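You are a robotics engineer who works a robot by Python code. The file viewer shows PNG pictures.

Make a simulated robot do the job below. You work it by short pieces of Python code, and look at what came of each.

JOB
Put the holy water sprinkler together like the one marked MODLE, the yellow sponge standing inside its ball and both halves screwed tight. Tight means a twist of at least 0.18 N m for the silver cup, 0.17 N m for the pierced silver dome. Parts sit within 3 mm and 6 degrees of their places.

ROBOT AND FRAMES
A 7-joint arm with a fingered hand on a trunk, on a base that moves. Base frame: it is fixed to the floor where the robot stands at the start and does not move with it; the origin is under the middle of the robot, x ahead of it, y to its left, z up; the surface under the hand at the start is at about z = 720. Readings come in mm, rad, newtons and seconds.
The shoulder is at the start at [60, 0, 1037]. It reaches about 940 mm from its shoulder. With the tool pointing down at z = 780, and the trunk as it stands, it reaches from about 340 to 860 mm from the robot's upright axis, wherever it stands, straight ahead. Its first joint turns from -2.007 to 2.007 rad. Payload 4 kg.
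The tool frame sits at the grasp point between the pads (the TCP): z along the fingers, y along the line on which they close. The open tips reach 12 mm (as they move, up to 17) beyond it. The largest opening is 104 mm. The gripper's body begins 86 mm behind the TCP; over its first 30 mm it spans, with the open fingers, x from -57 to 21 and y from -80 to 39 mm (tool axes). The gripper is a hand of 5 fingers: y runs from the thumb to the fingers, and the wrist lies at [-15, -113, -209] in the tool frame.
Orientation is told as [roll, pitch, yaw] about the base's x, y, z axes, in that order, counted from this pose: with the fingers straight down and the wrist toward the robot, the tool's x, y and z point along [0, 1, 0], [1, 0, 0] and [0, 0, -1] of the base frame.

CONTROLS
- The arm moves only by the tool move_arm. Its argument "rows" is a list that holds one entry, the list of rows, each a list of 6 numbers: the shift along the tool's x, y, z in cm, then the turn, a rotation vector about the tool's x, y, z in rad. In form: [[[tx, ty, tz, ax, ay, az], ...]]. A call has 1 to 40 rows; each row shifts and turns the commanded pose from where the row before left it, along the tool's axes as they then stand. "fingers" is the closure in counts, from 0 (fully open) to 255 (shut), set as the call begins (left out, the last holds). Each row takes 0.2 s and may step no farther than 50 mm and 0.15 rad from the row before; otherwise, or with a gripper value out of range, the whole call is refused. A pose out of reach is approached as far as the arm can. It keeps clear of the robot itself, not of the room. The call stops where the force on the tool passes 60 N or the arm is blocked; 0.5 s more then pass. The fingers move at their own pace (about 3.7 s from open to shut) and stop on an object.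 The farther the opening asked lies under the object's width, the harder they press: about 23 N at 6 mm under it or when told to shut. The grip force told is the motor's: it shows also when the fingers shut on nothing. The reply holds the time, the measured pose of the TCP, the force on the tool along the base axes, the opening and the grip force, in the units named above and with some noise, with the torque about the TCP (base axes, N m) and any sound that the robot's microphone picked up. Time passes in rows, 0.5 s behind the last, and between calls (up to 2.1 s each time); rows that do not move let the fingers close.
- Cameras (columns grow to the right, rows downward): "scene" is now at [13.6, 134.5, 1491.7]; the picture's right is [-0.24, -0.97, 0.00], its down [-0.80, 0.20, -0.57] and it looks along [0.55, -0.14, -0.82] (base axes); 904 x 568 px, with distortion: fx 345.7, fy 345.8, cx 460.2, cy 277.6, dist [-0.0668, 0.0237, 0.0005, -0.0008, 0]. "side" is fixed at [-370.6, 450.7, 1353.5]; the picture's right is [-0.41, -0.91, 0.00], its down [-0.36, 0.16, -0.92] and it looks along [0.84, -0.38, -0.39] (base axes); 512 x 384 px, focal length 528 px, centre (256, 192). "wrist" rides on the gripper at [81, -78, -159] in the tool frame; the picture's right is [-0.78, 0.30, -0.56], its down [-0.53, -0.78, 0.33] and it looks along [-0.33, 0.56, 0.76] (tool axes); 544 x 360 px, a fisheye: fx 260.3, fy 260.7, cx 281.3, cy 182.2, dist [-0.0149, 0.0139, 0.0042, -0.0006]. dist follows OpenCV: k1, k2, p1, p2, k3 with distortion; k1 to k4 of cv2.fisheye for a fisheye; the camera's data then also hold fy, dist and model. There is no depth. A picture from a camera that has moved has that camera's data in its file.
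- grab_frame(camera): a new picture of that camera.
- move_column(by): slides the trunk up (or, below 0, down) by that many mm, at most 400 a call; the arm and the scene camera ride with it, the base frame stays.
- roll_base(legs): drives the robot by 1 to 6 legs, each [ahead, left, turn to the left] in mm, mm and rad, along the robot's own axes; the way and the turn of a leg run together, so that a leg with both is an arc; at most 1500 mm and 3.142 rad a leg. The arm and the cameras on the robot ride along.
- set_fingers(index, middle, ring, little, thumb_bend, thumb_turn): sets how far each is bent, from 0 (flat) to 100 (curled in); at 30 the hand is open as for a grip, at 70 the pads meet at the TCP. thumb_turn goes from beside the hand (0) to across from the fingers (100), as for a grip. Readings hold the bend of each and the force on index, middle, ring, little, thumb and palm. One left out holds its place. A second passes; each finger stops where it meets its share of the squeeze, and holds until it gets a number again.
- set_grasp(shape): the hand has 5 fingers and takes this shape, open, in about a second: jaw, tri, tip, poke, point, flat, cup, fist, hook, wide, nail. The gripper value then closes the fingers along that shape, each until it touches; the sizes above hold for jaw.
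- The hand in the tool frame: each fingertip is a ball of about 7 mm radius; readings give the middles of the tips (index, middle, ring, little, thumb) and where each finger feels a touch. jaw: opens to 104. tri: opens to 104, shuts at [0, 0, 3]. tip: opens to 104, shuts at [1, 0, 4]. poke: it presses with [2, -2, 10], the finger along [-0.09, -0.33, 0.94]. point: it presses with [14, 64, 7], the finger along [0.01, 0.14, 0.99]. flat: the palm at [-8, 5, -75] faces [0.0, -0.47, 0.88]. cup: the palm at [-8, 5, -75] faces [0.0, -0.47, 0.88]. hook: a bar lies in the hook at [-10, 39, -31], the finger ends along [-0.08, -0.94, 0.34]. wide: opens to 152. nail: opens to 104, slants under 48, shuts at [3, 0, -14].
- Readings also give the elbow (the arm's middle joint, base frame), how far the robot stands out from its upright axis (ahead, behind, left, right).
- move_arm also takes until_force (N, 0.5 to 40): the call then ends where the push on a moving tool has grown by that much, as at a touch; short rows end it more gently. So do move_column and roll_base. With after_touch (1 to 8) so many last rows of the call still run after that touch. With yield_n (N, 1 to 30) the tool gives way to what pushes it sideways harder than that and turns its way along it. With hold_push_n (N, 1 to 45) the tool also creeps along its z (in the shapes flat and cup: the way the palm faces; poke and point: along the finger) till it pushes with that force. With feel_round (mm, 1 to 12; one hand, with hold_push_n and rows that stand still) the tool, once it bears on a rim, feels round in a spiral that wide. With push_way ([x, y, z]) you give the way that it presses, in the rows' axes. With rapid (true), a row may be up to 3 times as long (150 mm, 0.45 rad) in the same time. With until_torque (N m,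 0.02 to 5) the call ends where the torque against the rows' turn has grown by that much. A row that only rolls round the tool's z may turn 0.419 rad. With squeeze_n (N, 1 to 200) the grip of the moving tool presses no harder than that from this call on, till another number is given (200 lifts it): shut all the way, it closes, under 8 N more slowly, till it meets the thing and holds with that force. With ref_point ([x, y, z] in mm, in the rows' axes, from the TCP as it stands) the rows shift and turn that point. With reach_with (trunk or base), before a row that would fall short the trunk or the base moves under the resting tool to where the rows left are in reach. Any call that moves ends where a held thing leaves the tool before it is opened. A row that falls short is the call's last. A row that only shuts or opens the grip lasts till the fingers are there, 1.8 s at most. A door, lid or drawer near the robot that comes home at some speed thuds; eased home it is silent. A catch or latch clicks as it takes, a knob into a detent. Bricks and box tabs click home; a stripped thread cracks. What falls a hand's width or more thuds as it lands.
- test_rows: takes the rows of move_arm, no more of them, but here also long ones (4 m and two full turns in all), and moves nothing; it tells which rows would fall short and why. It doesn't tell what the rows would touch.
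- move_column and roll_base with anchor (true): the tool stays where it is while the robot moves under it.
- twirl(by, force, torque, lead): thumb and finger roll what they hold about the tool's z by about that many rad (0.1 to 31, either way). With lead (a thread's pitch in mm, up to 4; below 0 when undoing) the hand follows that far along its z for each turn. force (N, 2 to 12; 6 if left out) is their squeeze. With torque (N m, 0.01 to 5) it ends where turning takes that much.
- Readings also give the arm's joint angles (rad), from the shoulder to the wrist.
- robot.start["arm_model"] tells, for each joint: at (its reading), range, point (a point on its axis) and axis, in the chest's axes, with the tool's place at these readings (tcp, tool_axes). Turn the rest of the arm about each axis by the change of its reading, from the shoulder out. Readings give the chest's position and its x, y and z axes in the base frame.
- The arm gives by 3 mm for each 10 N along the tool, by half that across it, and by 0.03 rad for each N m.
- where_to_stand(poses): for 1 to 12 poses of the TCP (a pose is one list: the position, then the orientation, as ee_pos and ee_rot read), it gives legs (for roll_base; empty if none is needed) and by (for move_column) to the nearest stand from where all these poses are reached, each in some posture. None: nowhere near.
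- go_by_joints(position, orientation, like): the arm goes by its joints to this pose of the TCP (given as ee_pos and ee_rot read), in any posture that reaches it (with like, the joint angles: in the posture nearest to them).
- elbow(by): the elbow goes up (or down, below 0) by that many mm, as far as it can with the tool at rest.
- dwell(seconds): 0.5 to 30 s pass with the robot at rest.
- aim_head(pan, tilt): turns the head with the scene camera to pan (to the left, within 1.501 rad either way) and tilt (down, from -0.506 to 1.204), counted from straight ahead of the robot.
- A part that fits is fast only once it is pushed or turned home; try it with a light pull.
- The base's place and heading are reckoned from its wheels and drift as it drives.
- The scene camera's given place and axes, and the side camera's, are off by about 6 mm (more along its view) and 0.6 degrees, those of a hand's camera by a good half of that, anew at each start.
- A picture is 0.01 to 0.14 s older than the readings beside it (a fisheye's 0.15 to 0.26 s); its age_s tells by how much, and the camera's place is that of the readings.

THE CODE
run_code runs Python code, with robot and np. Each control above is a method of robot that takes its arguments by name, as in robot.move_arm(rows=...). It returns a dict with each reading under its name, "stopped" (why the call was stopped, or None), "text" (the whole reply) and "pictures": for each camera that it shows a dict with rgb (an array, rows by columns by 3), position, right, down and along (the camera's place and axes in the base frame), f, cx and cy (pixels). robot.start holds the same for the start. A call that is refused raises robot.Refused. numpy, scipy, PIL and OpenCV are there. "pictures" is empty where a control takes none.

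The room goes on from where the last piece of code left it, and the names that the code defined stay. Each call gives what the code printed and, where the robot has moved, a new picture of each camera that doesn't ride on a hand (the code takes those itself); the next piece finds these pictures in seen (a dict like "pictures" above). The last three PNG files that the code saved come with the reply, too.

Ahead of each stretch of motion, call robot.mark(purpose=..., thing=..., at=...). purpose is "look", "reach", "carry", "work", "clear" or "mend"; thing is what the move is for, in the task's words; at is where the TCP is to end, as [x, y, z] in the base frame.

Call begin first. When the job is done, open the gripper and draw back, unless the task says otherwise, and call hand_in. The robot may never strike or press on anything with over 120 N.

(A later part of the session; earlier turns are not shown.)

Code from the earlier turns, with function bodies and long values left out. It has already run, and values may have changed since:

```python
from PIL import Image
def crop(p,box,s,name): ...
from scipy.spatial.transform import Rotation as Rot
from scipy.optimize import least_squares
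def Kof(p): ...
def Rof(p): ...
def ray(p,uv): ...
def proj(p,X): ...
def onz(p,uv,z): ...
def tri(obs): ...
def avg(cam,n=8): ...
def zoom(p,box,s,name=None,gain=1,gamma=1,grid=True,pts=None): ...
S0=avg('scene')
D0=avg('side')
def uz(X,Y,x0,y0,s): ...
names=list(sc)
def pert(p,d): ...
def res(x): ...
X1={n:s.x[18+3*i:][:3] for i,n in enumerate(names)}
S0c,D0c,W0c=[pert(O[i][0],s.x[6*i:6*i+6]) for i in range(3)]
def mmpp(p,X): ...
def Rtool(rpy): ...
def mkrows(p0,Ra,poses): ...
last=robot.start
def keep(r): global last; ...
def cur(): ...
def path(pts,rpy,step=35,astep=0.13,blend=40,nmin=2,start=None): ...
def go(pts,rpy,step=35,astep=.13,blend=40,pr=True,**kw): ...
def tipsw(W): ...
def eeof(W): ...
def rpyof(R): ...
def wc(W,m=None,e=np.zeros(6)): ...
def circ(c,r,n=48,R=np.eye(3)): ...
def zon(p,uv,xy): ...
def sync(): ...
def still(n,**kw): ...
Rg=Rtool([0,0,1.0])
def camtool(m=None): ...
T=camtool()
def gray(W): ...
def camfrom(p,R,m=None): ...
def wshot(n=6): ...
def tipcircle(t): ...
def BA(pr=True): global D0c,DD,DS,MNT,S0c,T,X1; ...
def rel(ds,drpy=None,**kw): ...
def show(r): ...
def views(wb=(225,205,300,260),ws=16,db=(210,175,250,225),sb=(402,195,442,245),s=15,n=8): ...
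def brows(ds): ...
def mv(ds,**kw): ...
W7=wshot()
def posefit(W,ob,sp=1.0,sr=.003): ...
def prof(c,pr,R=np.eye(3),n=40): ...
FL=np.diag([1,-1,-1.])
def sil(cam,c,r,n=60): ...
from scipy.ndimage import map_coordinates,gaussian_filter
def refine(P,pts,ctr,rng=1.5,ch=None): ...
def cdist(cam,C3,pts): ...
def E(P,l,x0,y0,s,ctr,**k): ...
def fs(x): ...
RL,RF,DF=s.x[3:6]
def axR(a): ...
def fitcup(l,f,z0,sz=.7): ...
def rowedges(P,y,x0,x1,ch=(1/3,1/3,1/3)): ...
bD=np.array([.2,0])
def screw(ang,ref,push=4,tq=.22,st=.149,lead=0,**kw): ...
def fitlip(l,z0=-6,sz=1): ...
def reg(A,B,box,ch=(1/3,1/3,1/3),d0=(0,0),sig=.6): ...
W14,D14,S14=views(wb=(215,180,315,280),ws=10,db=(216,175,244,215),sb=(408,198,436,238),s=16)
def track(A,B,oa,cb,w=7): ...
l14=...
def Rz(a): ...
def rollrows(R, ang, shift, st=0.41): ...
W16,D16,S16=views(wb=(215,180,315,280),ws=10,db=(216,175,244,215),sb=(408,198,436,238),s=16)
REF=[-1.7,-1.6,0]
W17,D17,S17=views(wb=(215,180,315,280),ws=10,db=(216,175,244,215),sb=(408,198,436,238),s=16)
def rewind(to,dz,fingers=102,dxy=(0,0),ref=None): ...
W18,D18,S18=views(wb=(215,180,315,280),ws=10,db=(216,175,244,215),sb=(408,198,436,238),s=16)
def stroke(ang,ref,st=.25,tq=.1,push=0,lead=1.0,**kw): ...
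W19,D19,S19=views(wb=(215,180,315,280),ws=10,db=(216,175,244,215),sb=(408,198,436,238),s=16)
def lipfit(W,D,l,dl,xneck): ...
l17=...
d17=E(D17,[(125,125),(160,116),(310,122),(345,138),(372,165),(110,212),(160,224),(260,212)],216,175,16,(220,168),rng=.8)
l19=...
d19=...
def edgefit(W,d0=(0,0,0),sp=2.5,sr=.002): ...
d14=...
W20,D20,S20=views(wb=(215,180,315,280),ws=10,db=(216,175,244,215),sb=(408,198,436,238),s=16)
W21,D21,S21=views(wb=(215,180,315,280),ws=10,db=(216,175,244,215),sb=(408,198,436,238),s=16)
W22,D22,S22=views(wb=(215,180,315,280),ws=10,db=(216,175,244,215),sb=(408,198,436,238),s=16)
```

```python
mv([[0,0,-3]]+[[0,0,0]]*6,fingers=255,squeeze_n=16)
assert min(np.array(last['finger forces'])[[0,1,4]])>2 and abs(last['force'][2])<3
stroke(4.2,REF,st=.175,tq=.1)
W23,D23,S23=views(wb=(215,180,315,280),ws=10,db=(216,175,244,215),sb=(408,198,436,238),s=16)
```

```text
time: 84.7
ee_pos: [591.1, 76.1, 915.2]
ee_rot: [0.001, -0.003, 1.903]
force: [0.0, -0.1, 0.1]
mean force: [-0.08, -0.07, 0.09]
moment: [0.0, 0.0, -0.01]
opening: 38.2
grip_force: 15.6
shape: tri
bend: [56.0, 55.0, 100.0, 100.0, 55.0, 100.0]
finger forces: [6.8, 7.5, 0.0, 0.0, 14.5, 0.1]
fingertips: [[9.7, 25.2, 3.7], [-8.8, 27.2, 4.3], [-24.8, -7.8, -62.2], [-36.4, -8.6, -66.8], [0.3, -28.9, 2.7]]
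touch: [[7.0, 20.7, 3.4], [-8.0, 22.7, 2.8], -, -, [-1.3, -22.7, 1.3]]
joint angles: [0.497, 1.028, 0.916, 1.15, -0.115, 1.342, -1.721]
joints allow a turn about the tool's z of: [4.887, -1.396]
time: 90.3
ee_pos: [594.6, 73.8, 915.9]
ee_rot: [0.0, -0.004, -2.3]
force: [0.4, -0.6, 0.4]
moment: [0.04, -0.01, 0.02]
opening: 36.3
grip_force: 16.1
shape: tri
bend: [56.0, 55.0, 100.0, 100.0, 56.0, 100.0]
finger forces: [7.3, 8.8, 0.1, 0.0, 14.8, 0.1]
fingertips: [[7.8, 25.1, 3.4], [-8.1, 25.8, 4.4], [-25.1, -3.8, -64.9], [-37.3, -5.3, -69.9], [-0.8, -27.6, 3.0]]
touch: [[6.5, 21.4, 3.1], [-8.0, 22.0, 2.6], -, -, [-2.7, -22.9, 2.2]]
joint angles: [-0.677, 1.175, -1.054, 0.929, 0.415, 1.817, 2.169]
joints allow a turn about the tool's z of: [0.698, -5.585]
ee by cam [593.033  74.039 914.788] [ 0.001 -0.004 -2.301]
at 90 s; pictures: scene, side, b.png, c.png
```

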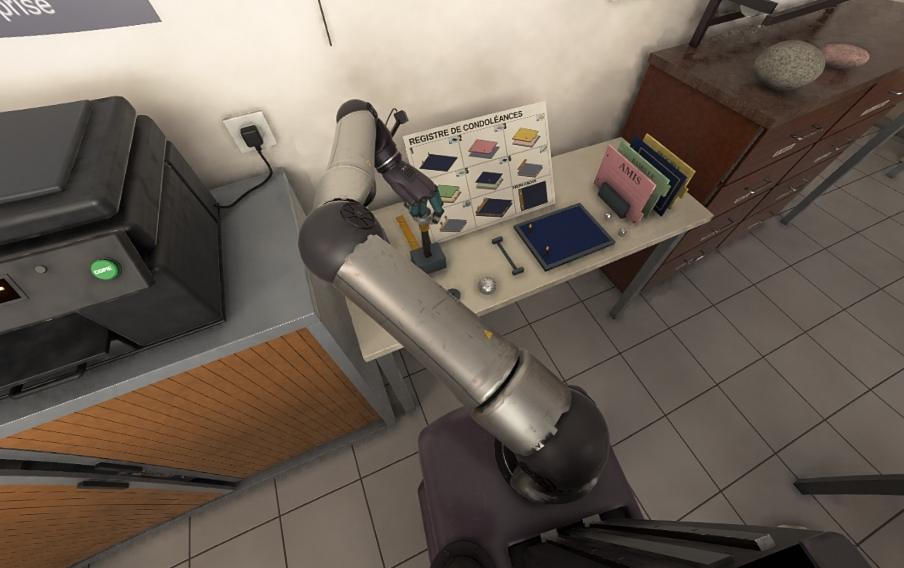

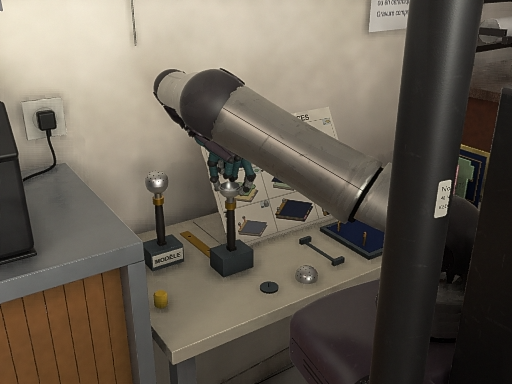

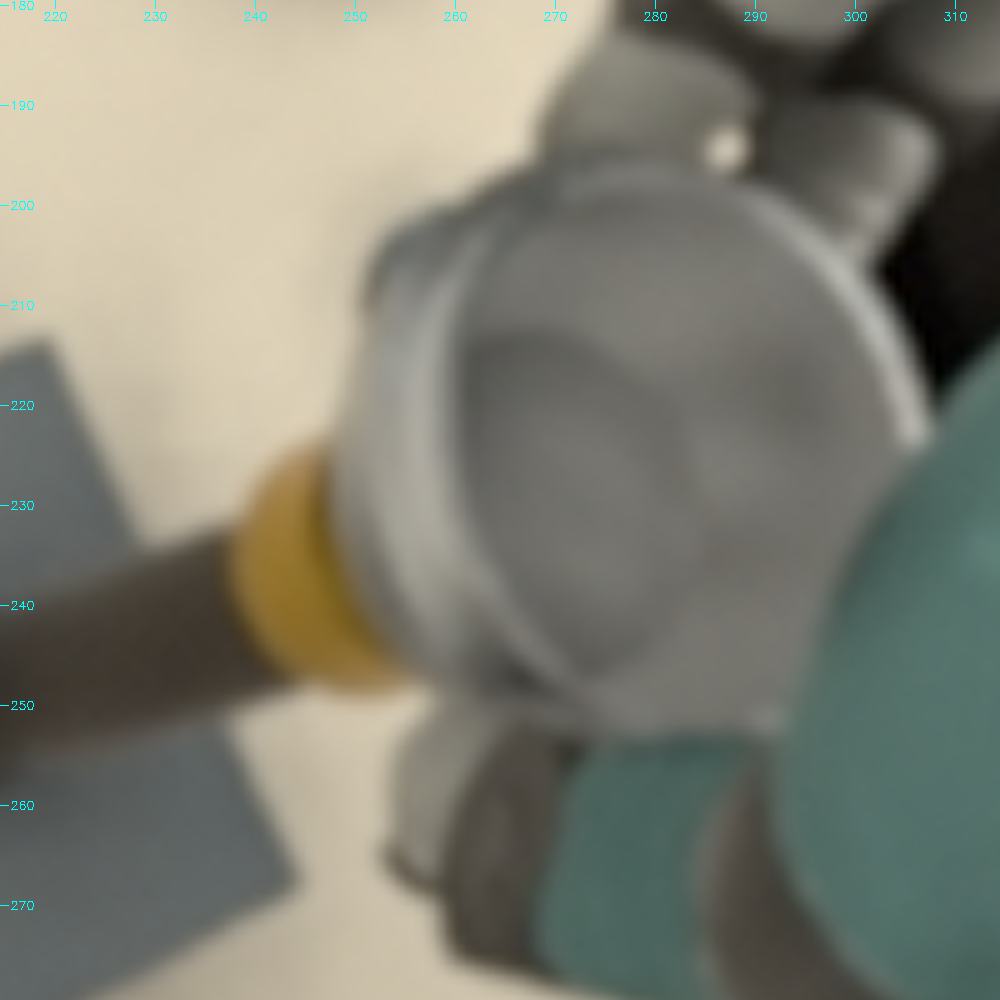

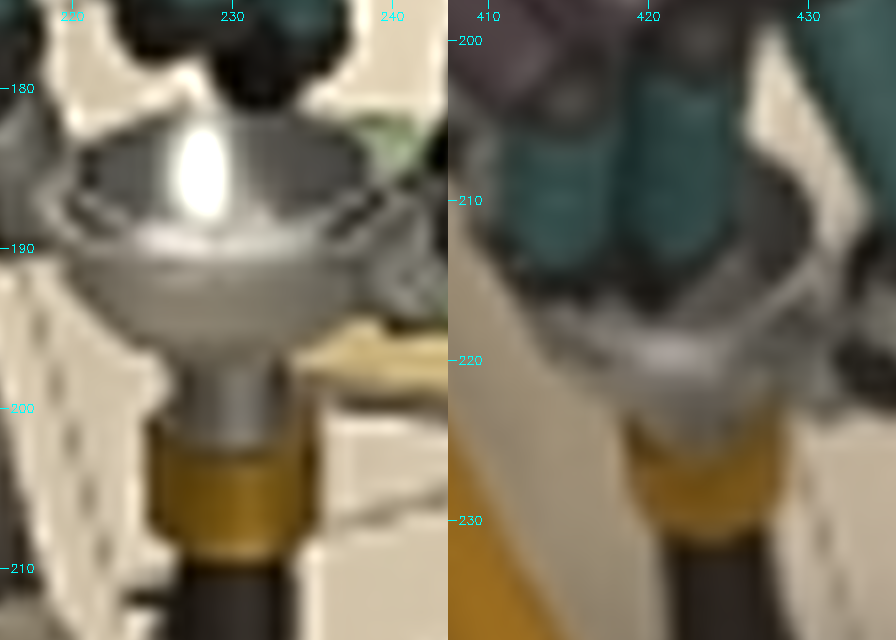

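```python
print(last['elbow'])
rewind(1.9,1.0,dxy=(0,0))
W24,D24,S24=views(wb=(215,180,315,280),ws=10,db=(216,175,244,215),sb=(408,198,436,238),s=16)
print(reg(S22,S24,(410,203,432,222)),reg(S22,S24,(415,226,430,235)))
Image.fromarray(np.hstack([zoom(D,(218,177,242,213),14,gain=1.7) for D in (D16,D18,D20,D22,D24)])).save('a.png')
assert last['ee_pos'][2]<919
still(6,fingers=255,squeeze_n=16)
assert min(np.array(last['finger forces'])[[0,1,4]])>2 and abs(last['force'][2])<3
stroke(3.85,REF,st=.175,tq=.1)
W25,D25,S25=views(wb=(215,180,315,280),ws=10,db=(216,175,244,215),sb=(408,198,436,238),s=16)
```

```text
[309.9, 202.7, 1171.4]
62.7 [0.0, 0.0, 0.0, 0.0, 0.1, 0.0]
time: 95.1
ee_pos: [592.5, 75.7, 917.4]
ee_rot: [-0.003, -0.001, 1.893]
force: [0.6, -0.4, -0.3]
moment: [0.0, 0.01, 0.03]
opening: 62.6
grip_force: 0.1
shape: tri
bend: [46.0, 46.0, 95.0, 96.0, 46.0, 99.0]
finger forces: [0.0, 0.0, 0.0, 0.1, 0.0, 0.0]
fingertips: [[9.7, 38.8, 4.3], [-8.1, 38.6, 4.1], [-25.3, -7.0, -56.1], [-37.5, -8.2, -61.9], [0.5, -38.2, 2.7]]
joint angles: [0.353, 0.908, 0.576, 1.157, 0.185, 1.342, -1.888]
joints allow a turn about the tool's z of: [4.887, -1.396]
ee by cam [590.328  78.429 917.196] [-0.005 -0.001  1.896]
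(array([-0.13,  0.14]), np.float64(8.6)) (array([-0.13,  0.  ]), np.float64(3.8))
time: 97.5
ee_pos: [592.5, 76.0, 917.3]
ee_rot: [-0.002, -0.003, 1.891]
force: [0.5, -0.4, -0.3]
mean force: [-0.09, -0.35, 0.01]
moment: [0.02, 0.03, 0.02]
opening: 38.3
grip_force: 11.8
shape: tri
bend: [56.0, 55.0, 100.0, 100.0, 55.0, 100.0]
finger forces: [4.2, 6.7, 0.0, 0.0, 11.1, 0.0]
fingertips: [[8.6, 25.5, 2.9], [-8.8, 25.3, 3.8], [-24.5, -5.4, -65.3], [-37.2, -6.5, -70.2], [-0.3, -30.1, 2.9]]
touch: [[5.9, 20.8, 2.8], [-8.5, 20.3, 3.1], -, -, [0.2, -25.1, 1.4]]
joint angles: [0.353, 0.911, 0.576, 1.154, 0.185, 1.346, -1.887]
joints allow a turn about the tool's z of: [4.887, -1.396]
time: 101.4
ee_pos: [596.1, 76.8, 917.5]
ee_rot: [0.006, 0.0, -0.641]
force: [1.6, -0.5, -0.3]
moment: [0.0, -0.05, 0.03]
opening: 38.3
grip_force: 15.8
shape: tri
bend: [57.0, 56.0, 100.0, 100.0, 55.0, 100.0]
finger forces: [6.5, 8.1, 0.1, 0.0, 14.1, 0.1]
fingertips: [[9.2, 23.1, 3.6], [-8.8, 25.3, 3.8], [-24.8, -4.2, -65.3], [-37.2, -6.5, -70.2], [-0.3, -30.1, 2.9]]
touch: [[6.6, 21.3, 2.8], [-9.1, 21.5, 2.8], -, -, [-0.3, -25.0, 2.1]]
joint angles: [-1.023, 0.801, -1.058, 1.702, 0.342, 0.541, 0.675]
joints allow a turn about the tool's z of: [2.094, -3.84]
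stopped in row 16: the torque grew by the amount asked; the commanded pose is now the measured one
ee by cam [594.712  75.317 916.51 ] [ 0.004 -0.003 -0.641]
at 101 s; pictures: scene, side, a.png, b.png, c.png
```

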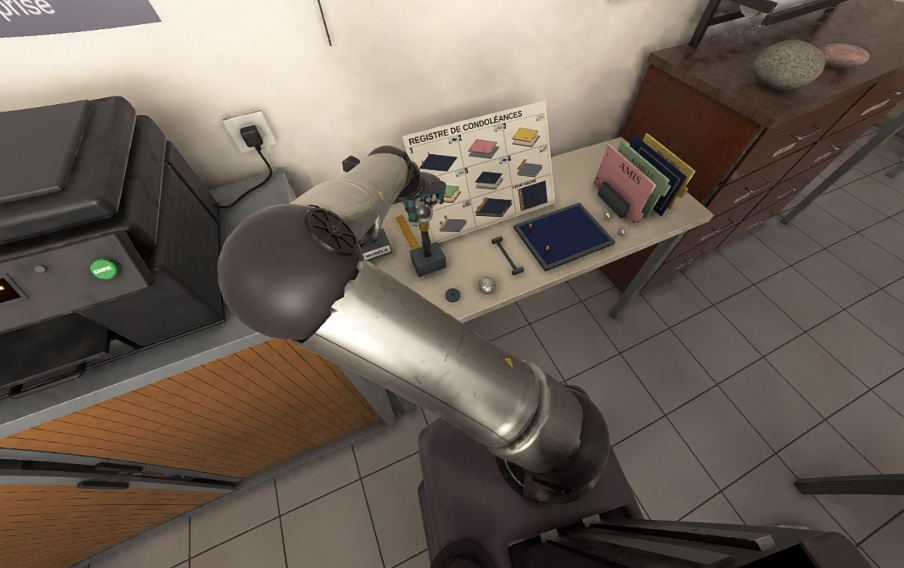

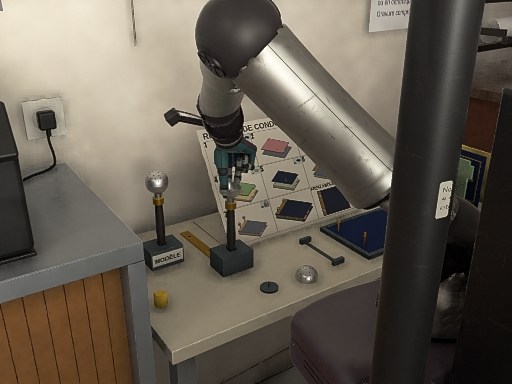

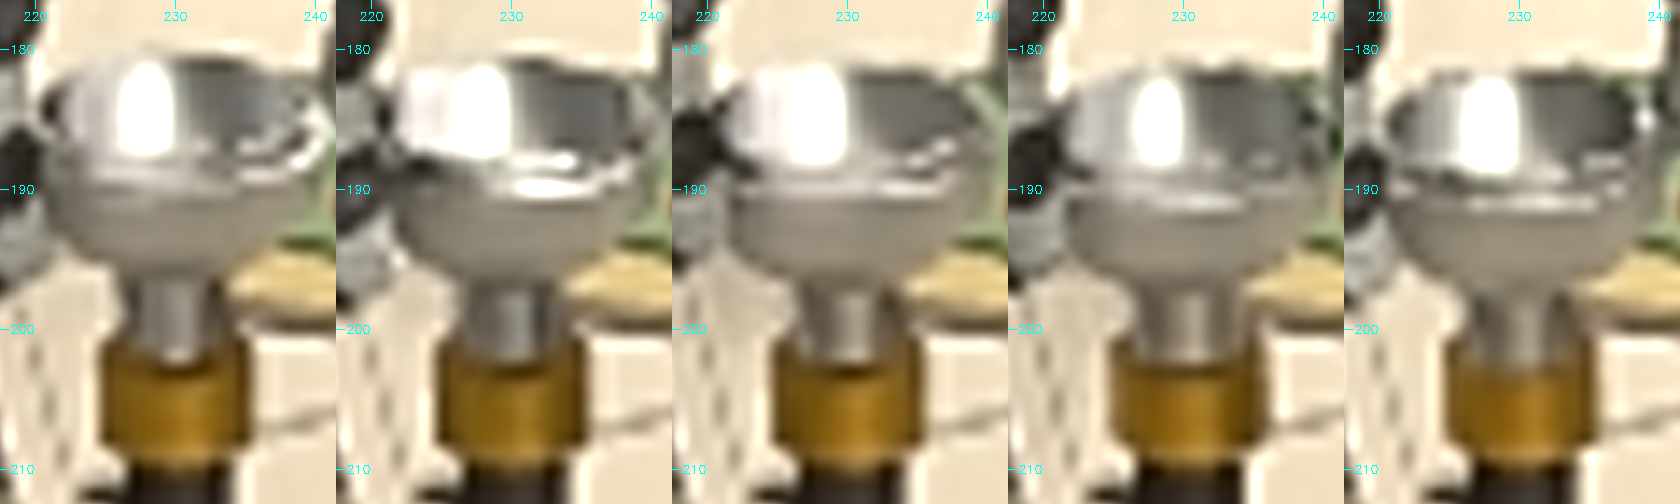

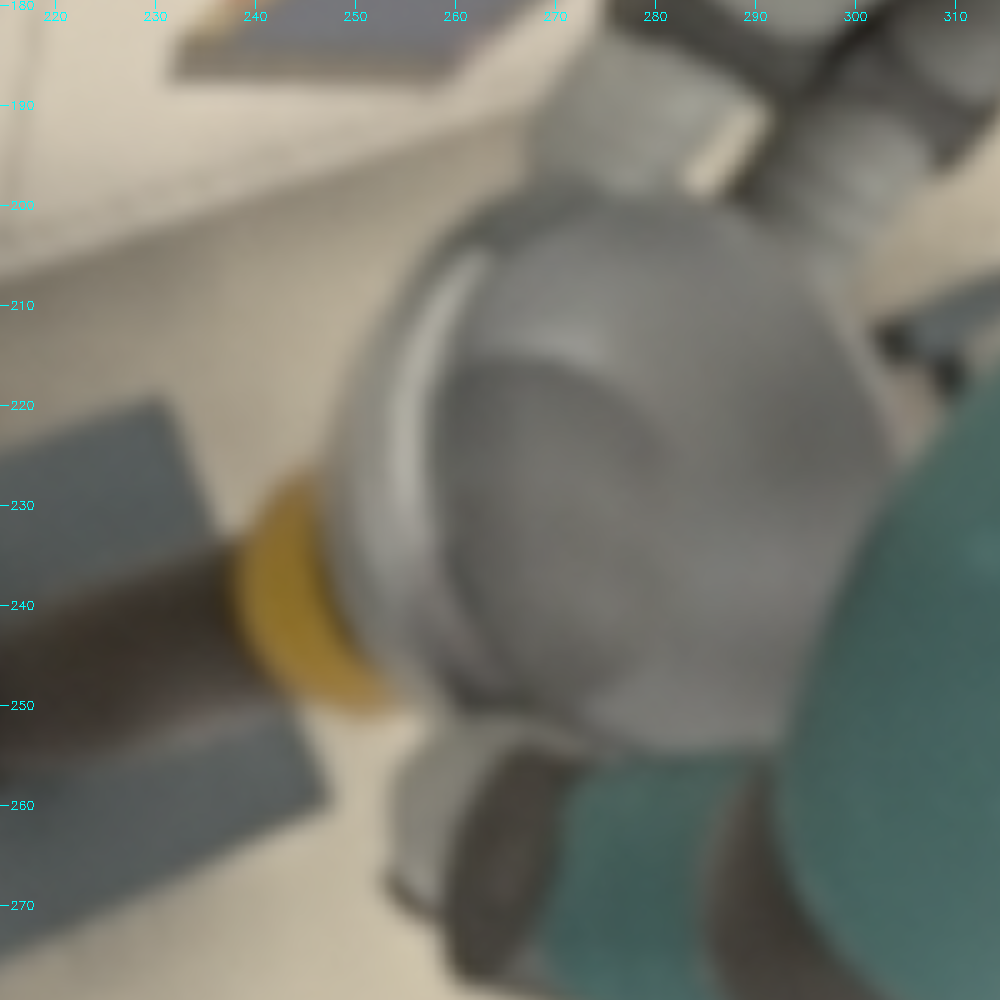

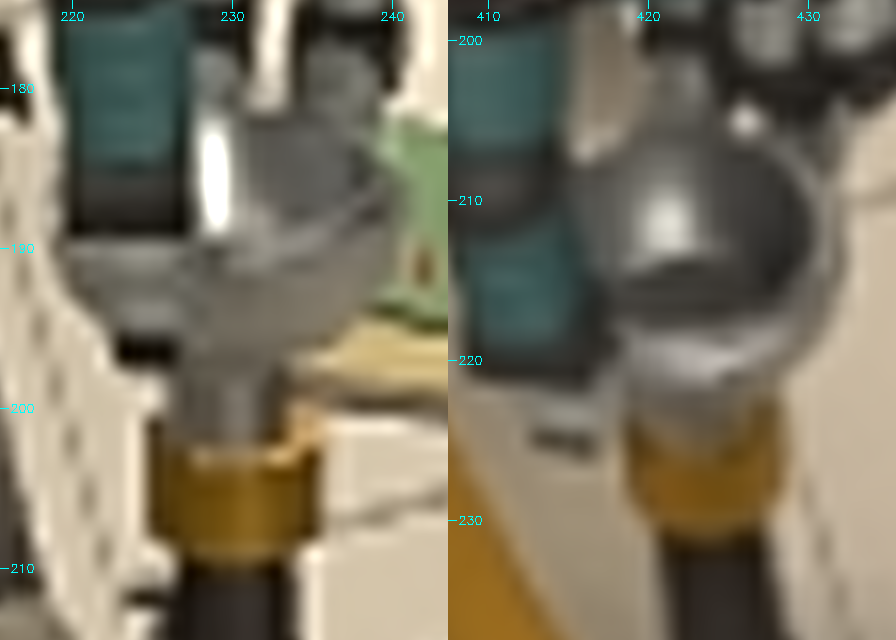

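```python
def tighten(goal=.25,maxn=8,first=.08):
    step=first
    for i in range(maxn):
        m0=last['moment'][2]
        r=keep(robot.move_arm(rows=[[[0,0,0,0,0,step/3]]*3],ref_point=[float(v) for v in REF],until_torque=max(.1,goal+.08-max(m0,0)),squeeze_n=200))
        print(r['ee_rot'],r['ee_pos'],r['moment'],r['force'],r['finger forces'],r['stopped'],[l for l in r['text'].split('\n') if 'sound' in l or 'hear' in l])
        if r['moment'][2]>=goal or r['stopped']: break
        step=first if r['moment'][2]<goal-.1 else first*.6
tighten()
```

```text
[0.006, -0.004, -0.718] [597.3, 77.2, 915.2] [0.01, 0.0, 0.17] [1.6, -0.5, -0.2] [10.5, 12.4, 0.0, 0.0, 20.4, 0.1] None []
[0.009, -0.004, -0.766] [597.2, 77.1, 915.2] [-0.08, -0.04, 0.14] [1.4, -1.4, 0.3] [11.0, 13.1, 0.0, 0.0, 22.4, 0.0] None []
[0.004, -0.003, -0.845] [596.0, 75.3, 917.1] [-0.07, -0.03, 0.17] [2.2, 0.2, -1.7] [11.6, 12.0, 0.0, 0.0, 22.2, 0.1] None []
[0.005, -0.002, -0.889] [595.8, 74.8, 917.4] [-0.05, -0.01, 0.16] [0.8, -0.5, -4.1] [12.1, 12.6, 0.0, 0.0, 22.4, 0.1] None []
[0.002, -0.006, -0.946] [596.1, 75.1, 917.2] [-0.03, 0.01, 0.26] [1.8, -0.2, 0.5] [12.1, 13.7, 0.0, 0.0, 22.8, 0.0] None []
at 107 s; pictures: scene, side
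```

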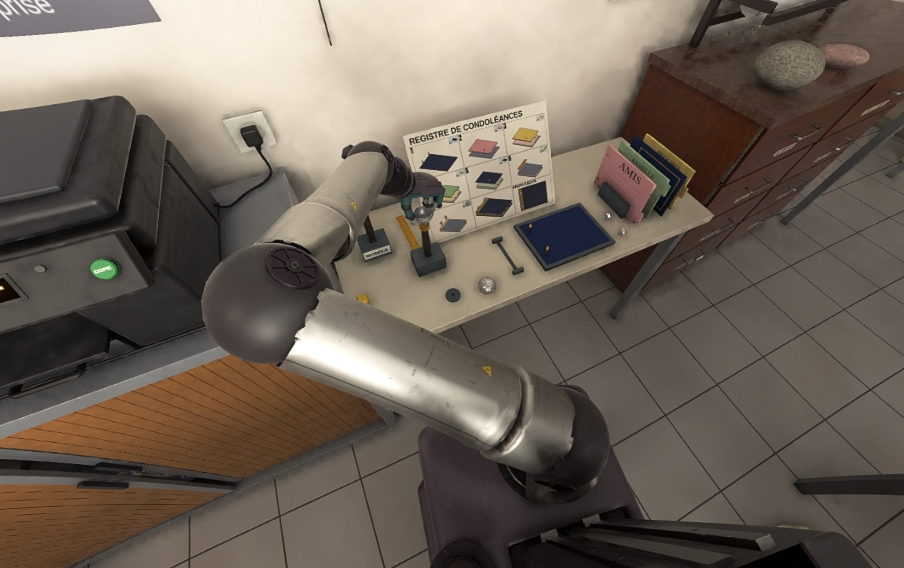

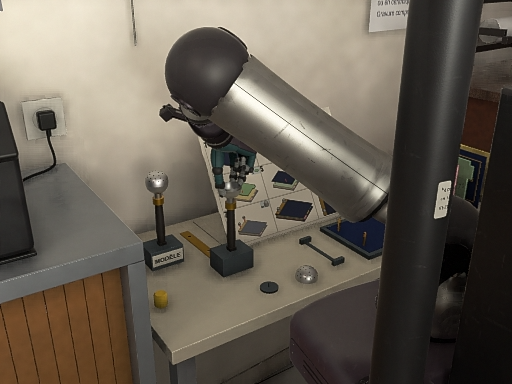

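```python
tighten(goal=.24,maxn=1,first=.035);print(last['text'])
AM=robot.start['arm_model']
def fk(q,full=False):
    R=np.eye(3);t=np.zeros(3);pts=[]
    for i in range(7):
        a=np.array(AM['axis'][i]);pt=np.array(AM['point'][i]);pts.append(R@pt+t)
        Q=Rot.from_rotvec(a/np.linalg.norm(a)*(q[i]-AM['at'][i])).as_matrix()
        t=t+R@(pt-Q@pt);R=R@Q
    c=np.array(last['chest position'])
    p=R@np.array(AM['tcp'])+t+c;Rt=R@np.array(AM['tool_axes']).T
    return (p,Rt,np.array(pts)+c) if full else (p,Rt)
print(fk(last['joint angles'],True))
```

```text
[0.008, -0.004, -0.972] [595.6, 74.9, 917.0] [-0.06, -0.07, 0.28] [2.2, 0.5, 0.1] [13.4, 13.3, 0.0, 0.0, 21.9, 0.0] None []
time: 107.4
ee_pos: [595.6, 74.9, 917.0]
ee_rot: [0.008, -0.004, -0.972]
force: [2.2, 0.5, 0.1]
moment: [-0.06, -0.07, 0.28]
opening: 35.7
grip_force: 23.2
shape: tri
bend: [57.0, 56.0, 100.0, 100.0, 55.0, 100.0]
finger forces: [13.4, 13.3, 0.0, 0.0, 21.9, 0.0]
fingertips: [[9.2, 23.1, 3.6], [-7.5, 26.1, 4.0], [-24.8, -4.2, -65.3], [-37.2, -6.5, -70.2], [0.2, -28.5, 3.2]]
touch: [[6.2, 20.7, 3.5], [-7.8, 22.3, 2.8], -, -, [0.2, -25.0, 2.1]]
joint angles: [-1.072, 0.956, -1.183, 1.588, 0.367, 0.794, 0.997]
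elbow: [197.6, 251.5, 1238.0]
joints allow a turn about the tool's z of: [1.745, -4.189]
trunk travel left (down, up): [-617.0, 373.0]
robot x, y, heading: [2.0, -0.3, 0.001]
stands out: [640.0, 276.0, 333.0, 276.0]
chest position: [2.2, 1.4, 1036.7]
chest axes: [[1.0, 0.0, -0.0021], [0.0, 1.0, -0.0017], [0.0021, 0.0017, 1.0]]
head pan, tilt: [-0.246, 0.969]
(array([595.818,  76.031, 918.628]), array([[ 0.825,  0.565,  0.011],
       [ 0.565, -0.825,  0.004],
       [ 0.011,  0.002, -1.   ]]), array([[  61.7  ,    1.4  ,  936.8  ],
       [  61.679,    1.393, 1036.8  ],
       [ 102.648,   76.699, 1097.423],
       [ 198.386,  252.501, 1238.821],
       [ 300.343,  222.924, 1203.126],
       [ 517.022,  160.183, 1127.355],
       [ 541.482,  125.702, 1071.612]]))
at 107 s; pictures: scene, side
```

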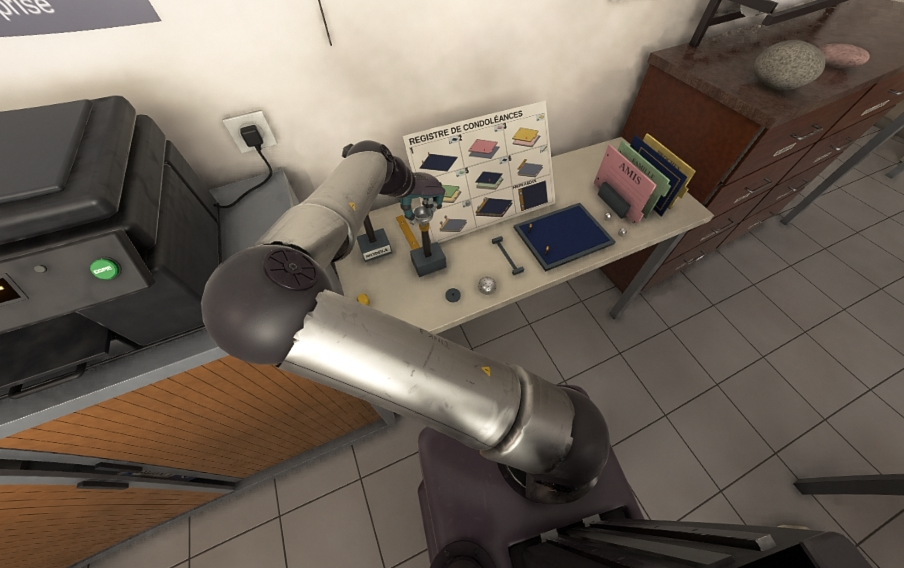

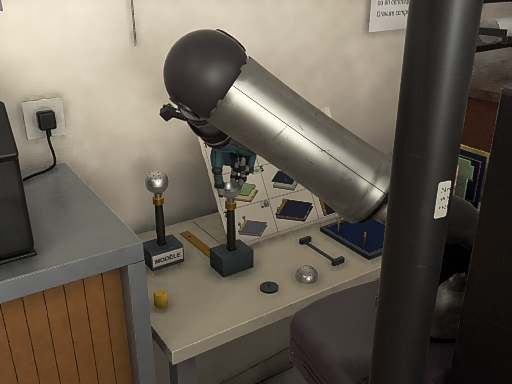

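```python
def ik(p,R,q0,fix=None):
    def f(q):
        a,B=fk(q);r=np.r_[a-p,300*Rot.from_matrix(B@R.T).as_rotvec(),.5*(q-q0)]
        return r if fix is None else np.r_[r,200*(q[fix[0]]-fix[1])]
    lo,hi=np.array(AM['range']).T
    return least_squares(f,q0,bounds=(lo,hi)).x
qa=ik(np.array([590,78,975.]),Rtool([0,0,-.97]),np.array(last['joint angles']))
for tgt in ([512,250,940],[512,255,900],[510,235,960]):
  for q3 in (.7,1.0,1.3):
    qb=ik(np.array(tgt,float),Rtool([0,0,1.0]),np.array([.4,1,q3,1.7,-.7,.7,-.3]),(2,q3))
    print(tgt,qb,fk(qb,True)[2][3])
    print(np.array([np.r_[fk(qa+(qb-qa)*t)[0],rpyof(fk(qa+(qb-qa)*t)[1])] for t in np.linspace(0,1,6)]).round(2)[1:-1])
SP=np.array([512.1,260,749.3]);Gp=prof(SP,[(14,0),(14,-26)])
Image.fromarray(np.hstack([zoom(D0,(145,282,175,314),14,gain=1.4,pts=proj(D0c,Gp)),zoom(S0,(347,284,377,316),14,gain=1.2,pts=proj(S0c,Gp)),zoom(W7,(234,48,264,80),14,gain=1.7,pts=proj(camfrom(*W7['fit']),Gp))])).save('a.png')
```

```text
[512, 250, 940] [ 0.197  0.518  0.7    1.776  0.123  0.423 -0.753] [ 231.623  -32.489 1340.968]
[[560.93  79.73 880.55  -0.16   0.26  -0.66]
 [530.23 110.99 833.94  -0.1    0.47  -0.26]
 [512.42 157.91 833.56   0.09   0.46   0.22]
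 [509.   206.86 872.24   0.16   0.26   0.65]]
[512, 250, 940] [ 0.395  0.643  1.     1.776 -0.366  0.444 -0.363] [ 255.151  -79.225 1317.183]
[[553.15  66.07 861.1   -0.24   0.26  -0.7 ]
 [513.6   94.36 801.29  -0.21   0.51  -0.33]
 [493.82 147.02 797.81   0.02   0.55   0.19]
 [497.58 203.85 846.75   0.15   0.33   0.65]]
[512, 250, 940] [ 0.537  0.861  1.3    1.776 -0.903  0.588  0.028] [ 289.622 -134.4   1265.154]
[[536.78  52.85 836.51  -0.35   0.26  -0.75]
 [479.29  78.12 759.77  -0.39   0.58  -0.4 ]
 [453.21 139.71 749.78  -0.08   0.7    0.18]
 [470.16 207.99 809.79   0.15   0.43   0.7 ]]
[512, 255, 900] [ 0.18   0.61   0.7    1.801  0.031  0.321 -0.706] [ 258.809  -34.497 1323.85 ]
[[561.6   75.13 873.53  -0.19   0.24  -0.66]
 [528.69 102.9  815.66  -0.14   0.45  -0.27]
 [508.01 150.72 803.18   0.04   0.47   0.22]
 [504.47 205.09 833.17   0.13   0.28   0.65]]
[512, 255, 900] [ 0.375  0.75   1.     1.801 -0.612  0.376 -0.18 ] [ 283.597  -86.009 1293.037]
[[552.42  56.39 854.41  -0.28   0.23  -0.71]
 [509.28  77.82 782.07  -0.3    0.49  -0.36]
 [485.6  131.76 764.17  -0.07   0.57   0.16]
 [490.03 198.03 803.76   0.11   0.36   0.65]]
[512, 255, 900] [ 0.515  0.99   1.3    1.801 -1.146  0.581  0.183] [ 316.248 -142.626 1229.141]
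[[532.74  42.2  829.16  -0.4    0.23  -0.75]
 [468.27  59.21 740.46  -0.5    0.57  -0.44]
 [435.77 122.51 715.58  -0.19   0.74   0.16]
 [454.66 202.87 765.4    0.11   0.48   0.72]]
[510, 235, 960] [ 0.238  0.461  0.7    1.78   0.202  0.483 -0.824] [ 212.683  -35.255 1350.492]
[[559.56  79.3  883.98  -0.15   0.28  -0.67]
 [529.25 110.07 843.87  -0.07   0.48  -0.26]
 [512.6  154.1  850.45   0.13   0.46   0.23]
 [509.13 197.68 893.44   0.18   0.25   0.65]]
[510, 235, 960] [ 0.441  0.575  1.     1.78  -0.213  0.484 -0.496] [ 233.758  -79.818 1330.637]
[[552.6   67.93 864.68  -0.22   0.28  -0.7 ]
 [514.4   97.35 812.43  -0.16   0.53  -0.31]
 [496.49 146.93 817.29   0.08   0.54   0.21]
 [499.67 196.42 870.68   0.18   0.3    0.65]]
[510, 235, 960] [ 0.588  0.783  1.3    1.78  -0.74   0.589 -0.1  ] [ 266.931 -135.493 1285.152]
[[538.05  55.38 840.39  -0.32   0.28  -0.74]
 [483.6   82.86 771.13  -0.33   0.6   -0.39]
 [460.72 141.28 770.06  -0.01   0.68   0.2 ]
 [476.45 200.56 835.     0.18   0.4    0.69]]
at 107 s; pictures: a.png
```

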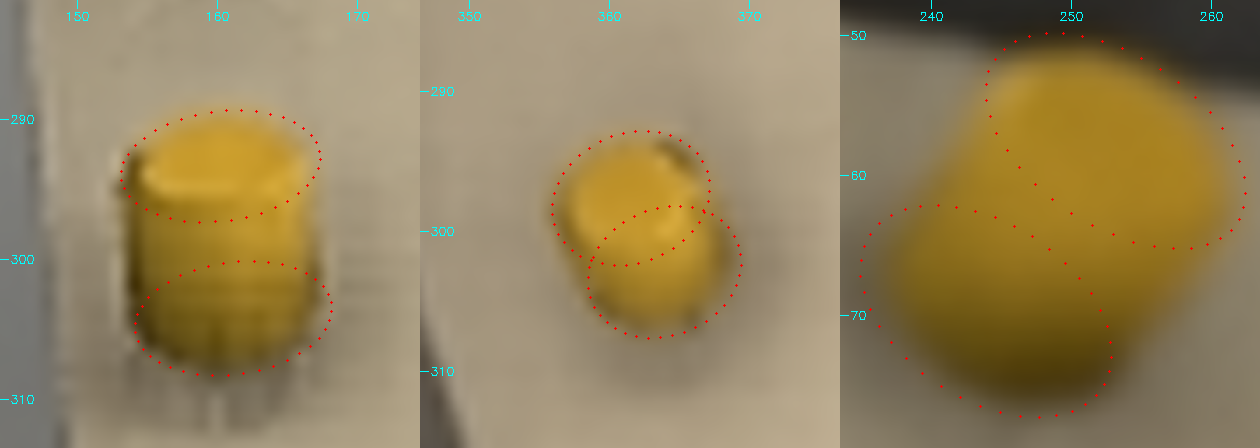

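```python
p,R=cur()
tg=np.array([512.1,260.3,748.0])-Rg@[-.8,0,0]
rows=path([[p[0],p[1],960],[tg[0],tg[1]-12,950],tg+[0,0,28]],[0,0,1.0],step=28,astep=.125,blend=45)
t=robot.test_rows(rows=[rows]);print(t['text']);assert t['text'].startswith('every row')
robot.mark(purpose='clear',thing='silver cup',at=[p[0],p[1],950])
r=keep(robot.move_arm(rows=[[[0.]*6]],fingers=105));print(r['opening'],r['finger forces'])
robot.mark(purpose='reach',thing='yellow sponge',at=tg.round(1).tolist())
r=keep(robot.move_arm(rows=[rows]));show(r);print(r['elbow'])
W26=wshot();Gp=prof(SP,[(12,0),(13,-25)])
zoom(W26,(0,0,544,360),2.5,'a.png',gain=1.8,pts=proj(camfrom(*W26['rd']),[X1[n] for n in names]))
zoom(W26,(215,180,315,280),10,'b.png',gain=1.8,pts=proj(camfrom(*W26['rd']),Gp))
D26=avg('side',6);S26=avg('scene',6);zoom(D26,(130,165,260,315),6.5,'c.png',gain=1.3,pts=proj(D0c,cur()[0]+W26['tips'][[0,1,4]]@cur()[1].T))
```

```text
every row is in reach
fingertips at the last pose, as now bent (base frame): [[519.0, 287.0, 773.0], [534.0, 280.0, 773.0], [532.0, 245.0, 842.0], [541.0, 236.0, 847.0], [497.0, 238.0, 774.0]]
61.5 [0.0, 0.1, 0.0, 0.0, 0.1, 0.0]
time: 113.8
ee_pos: [514.1, 262.0, 776.0]
ee_rot: [0.006, 0.001, 0.985]
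force: [-0.3, 0.4, -0.2]
moment: [0.0, -0.02, 0.01]
opening: 61.7
grip_force: 0.0
shape: tri
bend: [46.0, 46.0, 95.0, 96.0, 46.0, 99.0]
finger forces: [0.0, 0.0, 0.1, 0.1, 0.1, 0.1]
fingertips: [[8.9, 38.4, 3.8], [-9.3, 38.1, 3.6], [-24.9, -6.6, -55.6], [-36.1, -8.1, -61.7], [-0.1, -39.4, 3.0]]
joint angles: [0.075, 0.89, 0.581, 1.799, -0.009, 0.049, -0.77]
joints allow a turn about the tool's z of: [0.873, -2.967]
[333.6, -18.3, 1258.5]
ee by cam [514.995 262.289 774.689] [ 0.005 -0.001  0.985]
at 114 s; pictures: scene, side, a.png, b.png, c.png
```

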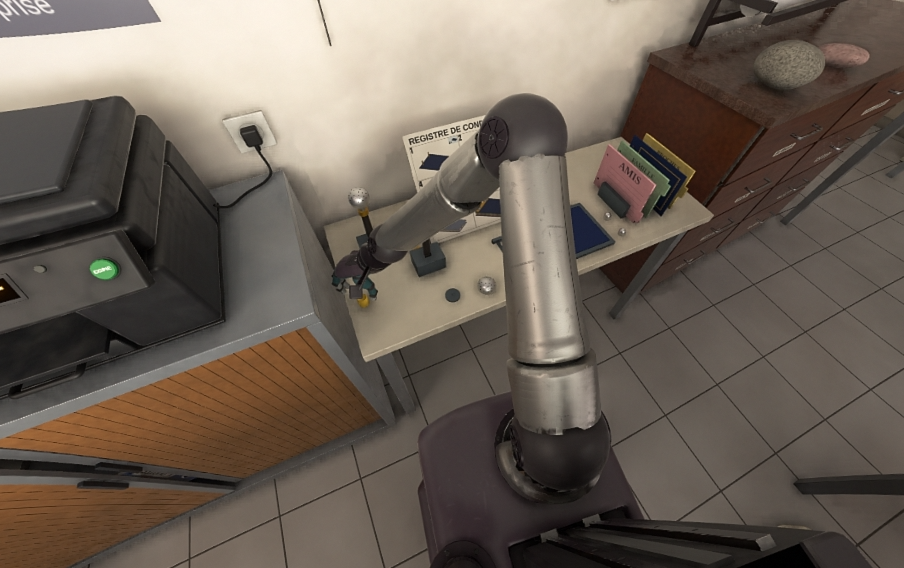

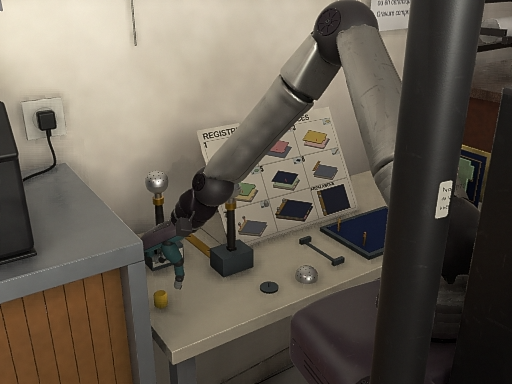

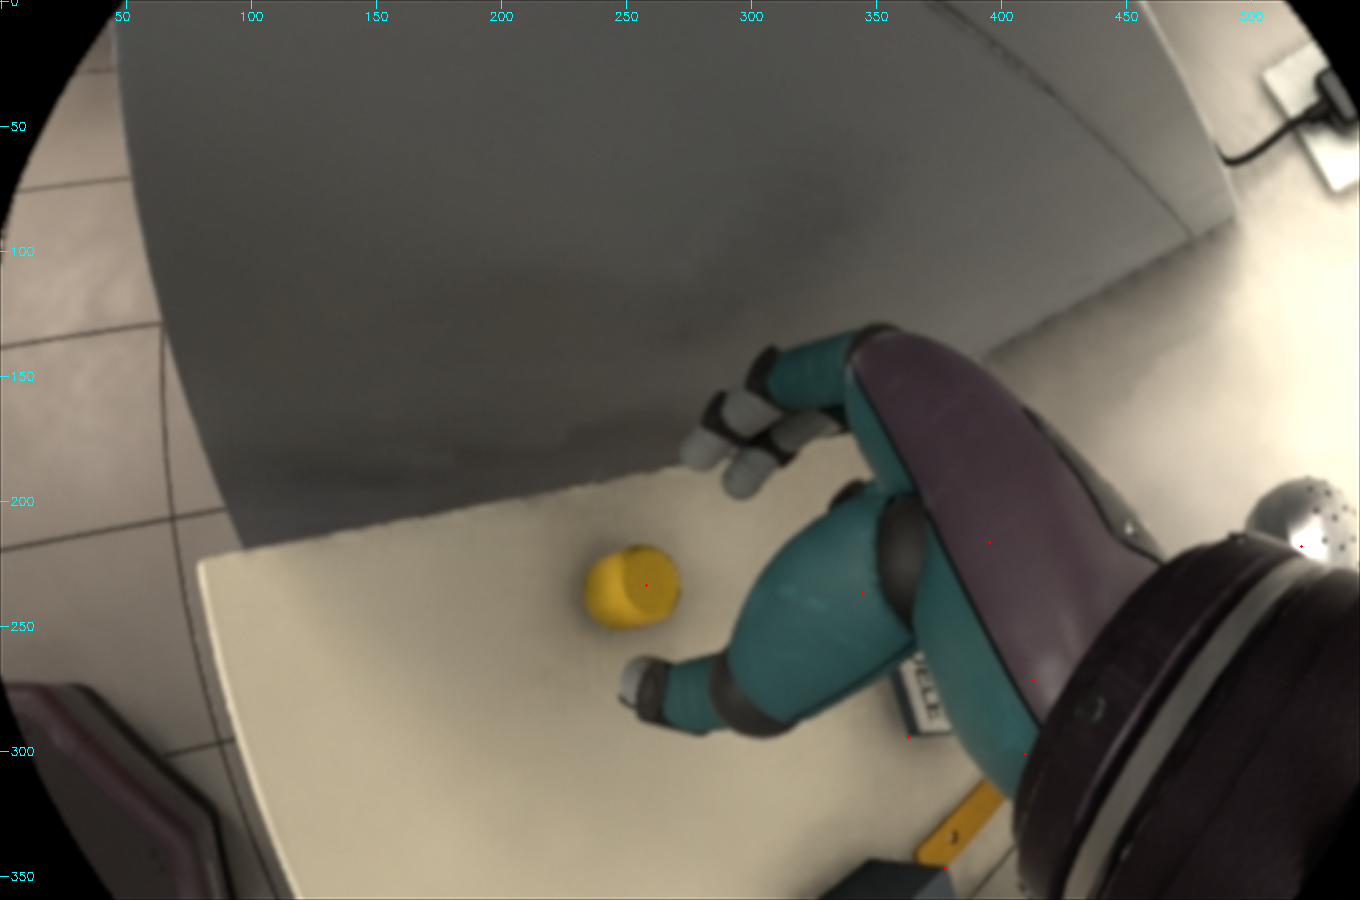

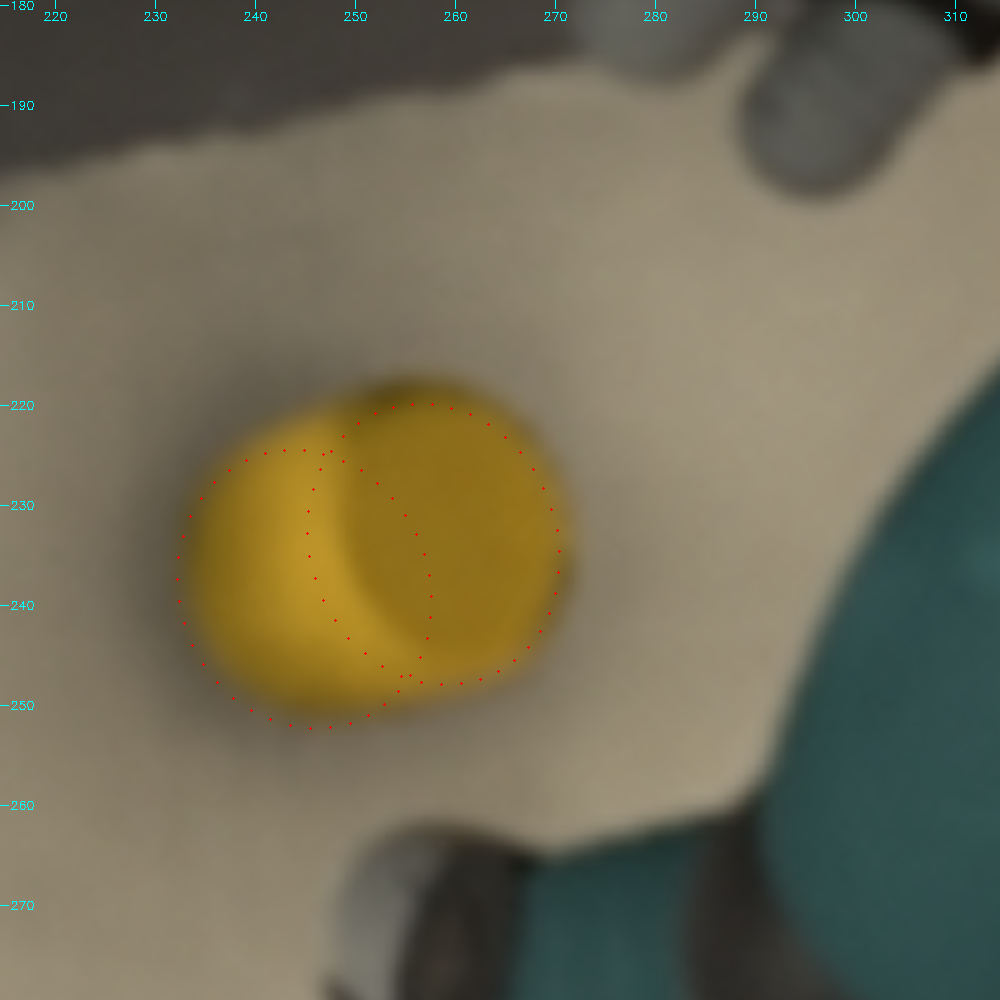

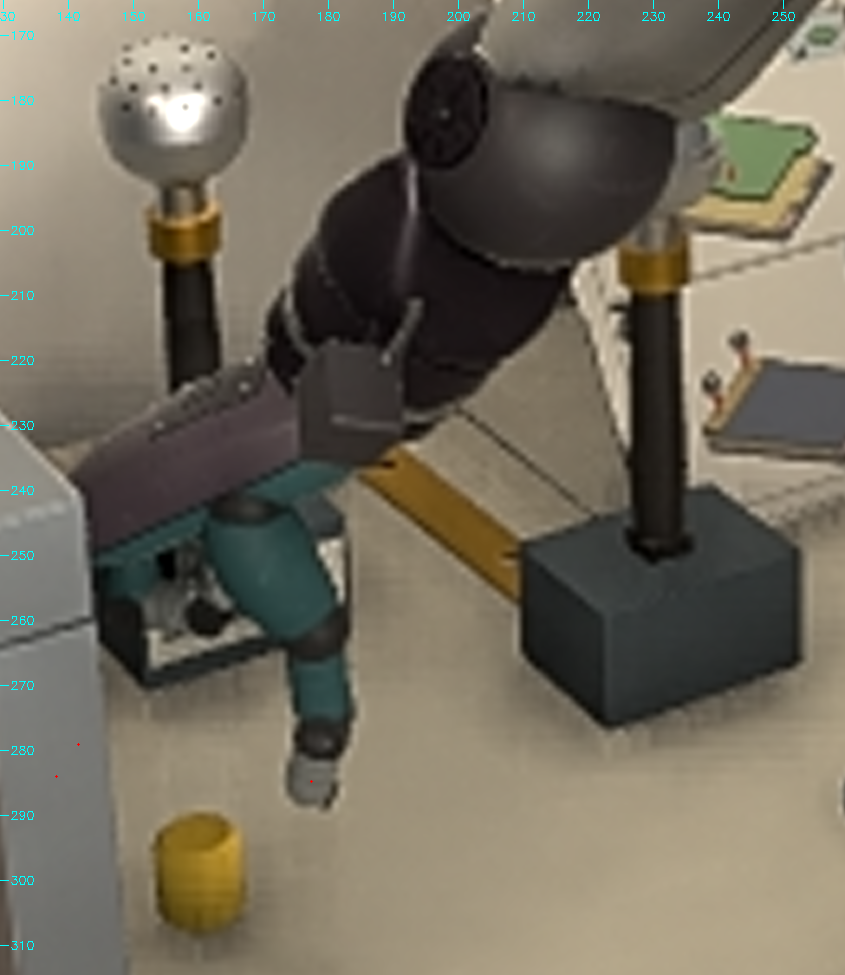

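```python
p,R=cur();c=onz(T,(259.5,232.8),25.7);print(c,p+R@c)
d=R@(c-[-.6,0,-2.3]);print(d)
rel([d*[1,1,.5],d],step=7,blend=5,fingers=150,until_force=3)
W27=wshot();zoom(W27,(225,175,325,275),10,'b.png',gain=1.8,pts=proj(T,np.vstack([W27['tips'][[0,1,4]],prof([-.6,0,-2.3],[(11,0),(11,-27)],FL)])))
D27=avg('side',6);zoom(D27,(135,265,195,315),12,'c.png',gain=1.3,pts=proj(D0c,cur()[0]+W27['tips'][[0,1,4]]@cur()[1].T))
```

```text
[ 0.048 -1.758 25.7  ] [512.945 260.625 750.303]
[ -1.667  -1.038 -27.994]
time: 115.8
ee_pos: [512.1, 260.6, 749.3]
ee_rot: [0.006, 0.001, 0.985]
force: [-0.3, -0.1, -0.3]
moment: [0.01, -0.01, -0.03]
opening: 43.2
grip_force: 0.1
shape: tri
bend: [54.0, 53.0, 95.0, 96.0, 53.0, 100.0]
finger forces: [0.1, 0.0, 0.0, 0.0, 0.0, 0.0]
fingertips: [[8.2, 28.2, 3.9], [-9.4, 28.2, 4.0], [-24.8, -7.3, -55.9], [-36.6, -8.5, -60.4], [0.1, -29.8, 2.5]]
joint angles: [0.07, 0.955, 0.569, 1.796, -0.028, -0.005, -0.784]
joints allow a turn about the tool's z of: [0.873, -2.967]
ee by cam [513.209 263.793 749.14 ] [ 0.004 -0.002  0.985]
at 116 s; pictures: scene, side, b.png, c.png
```

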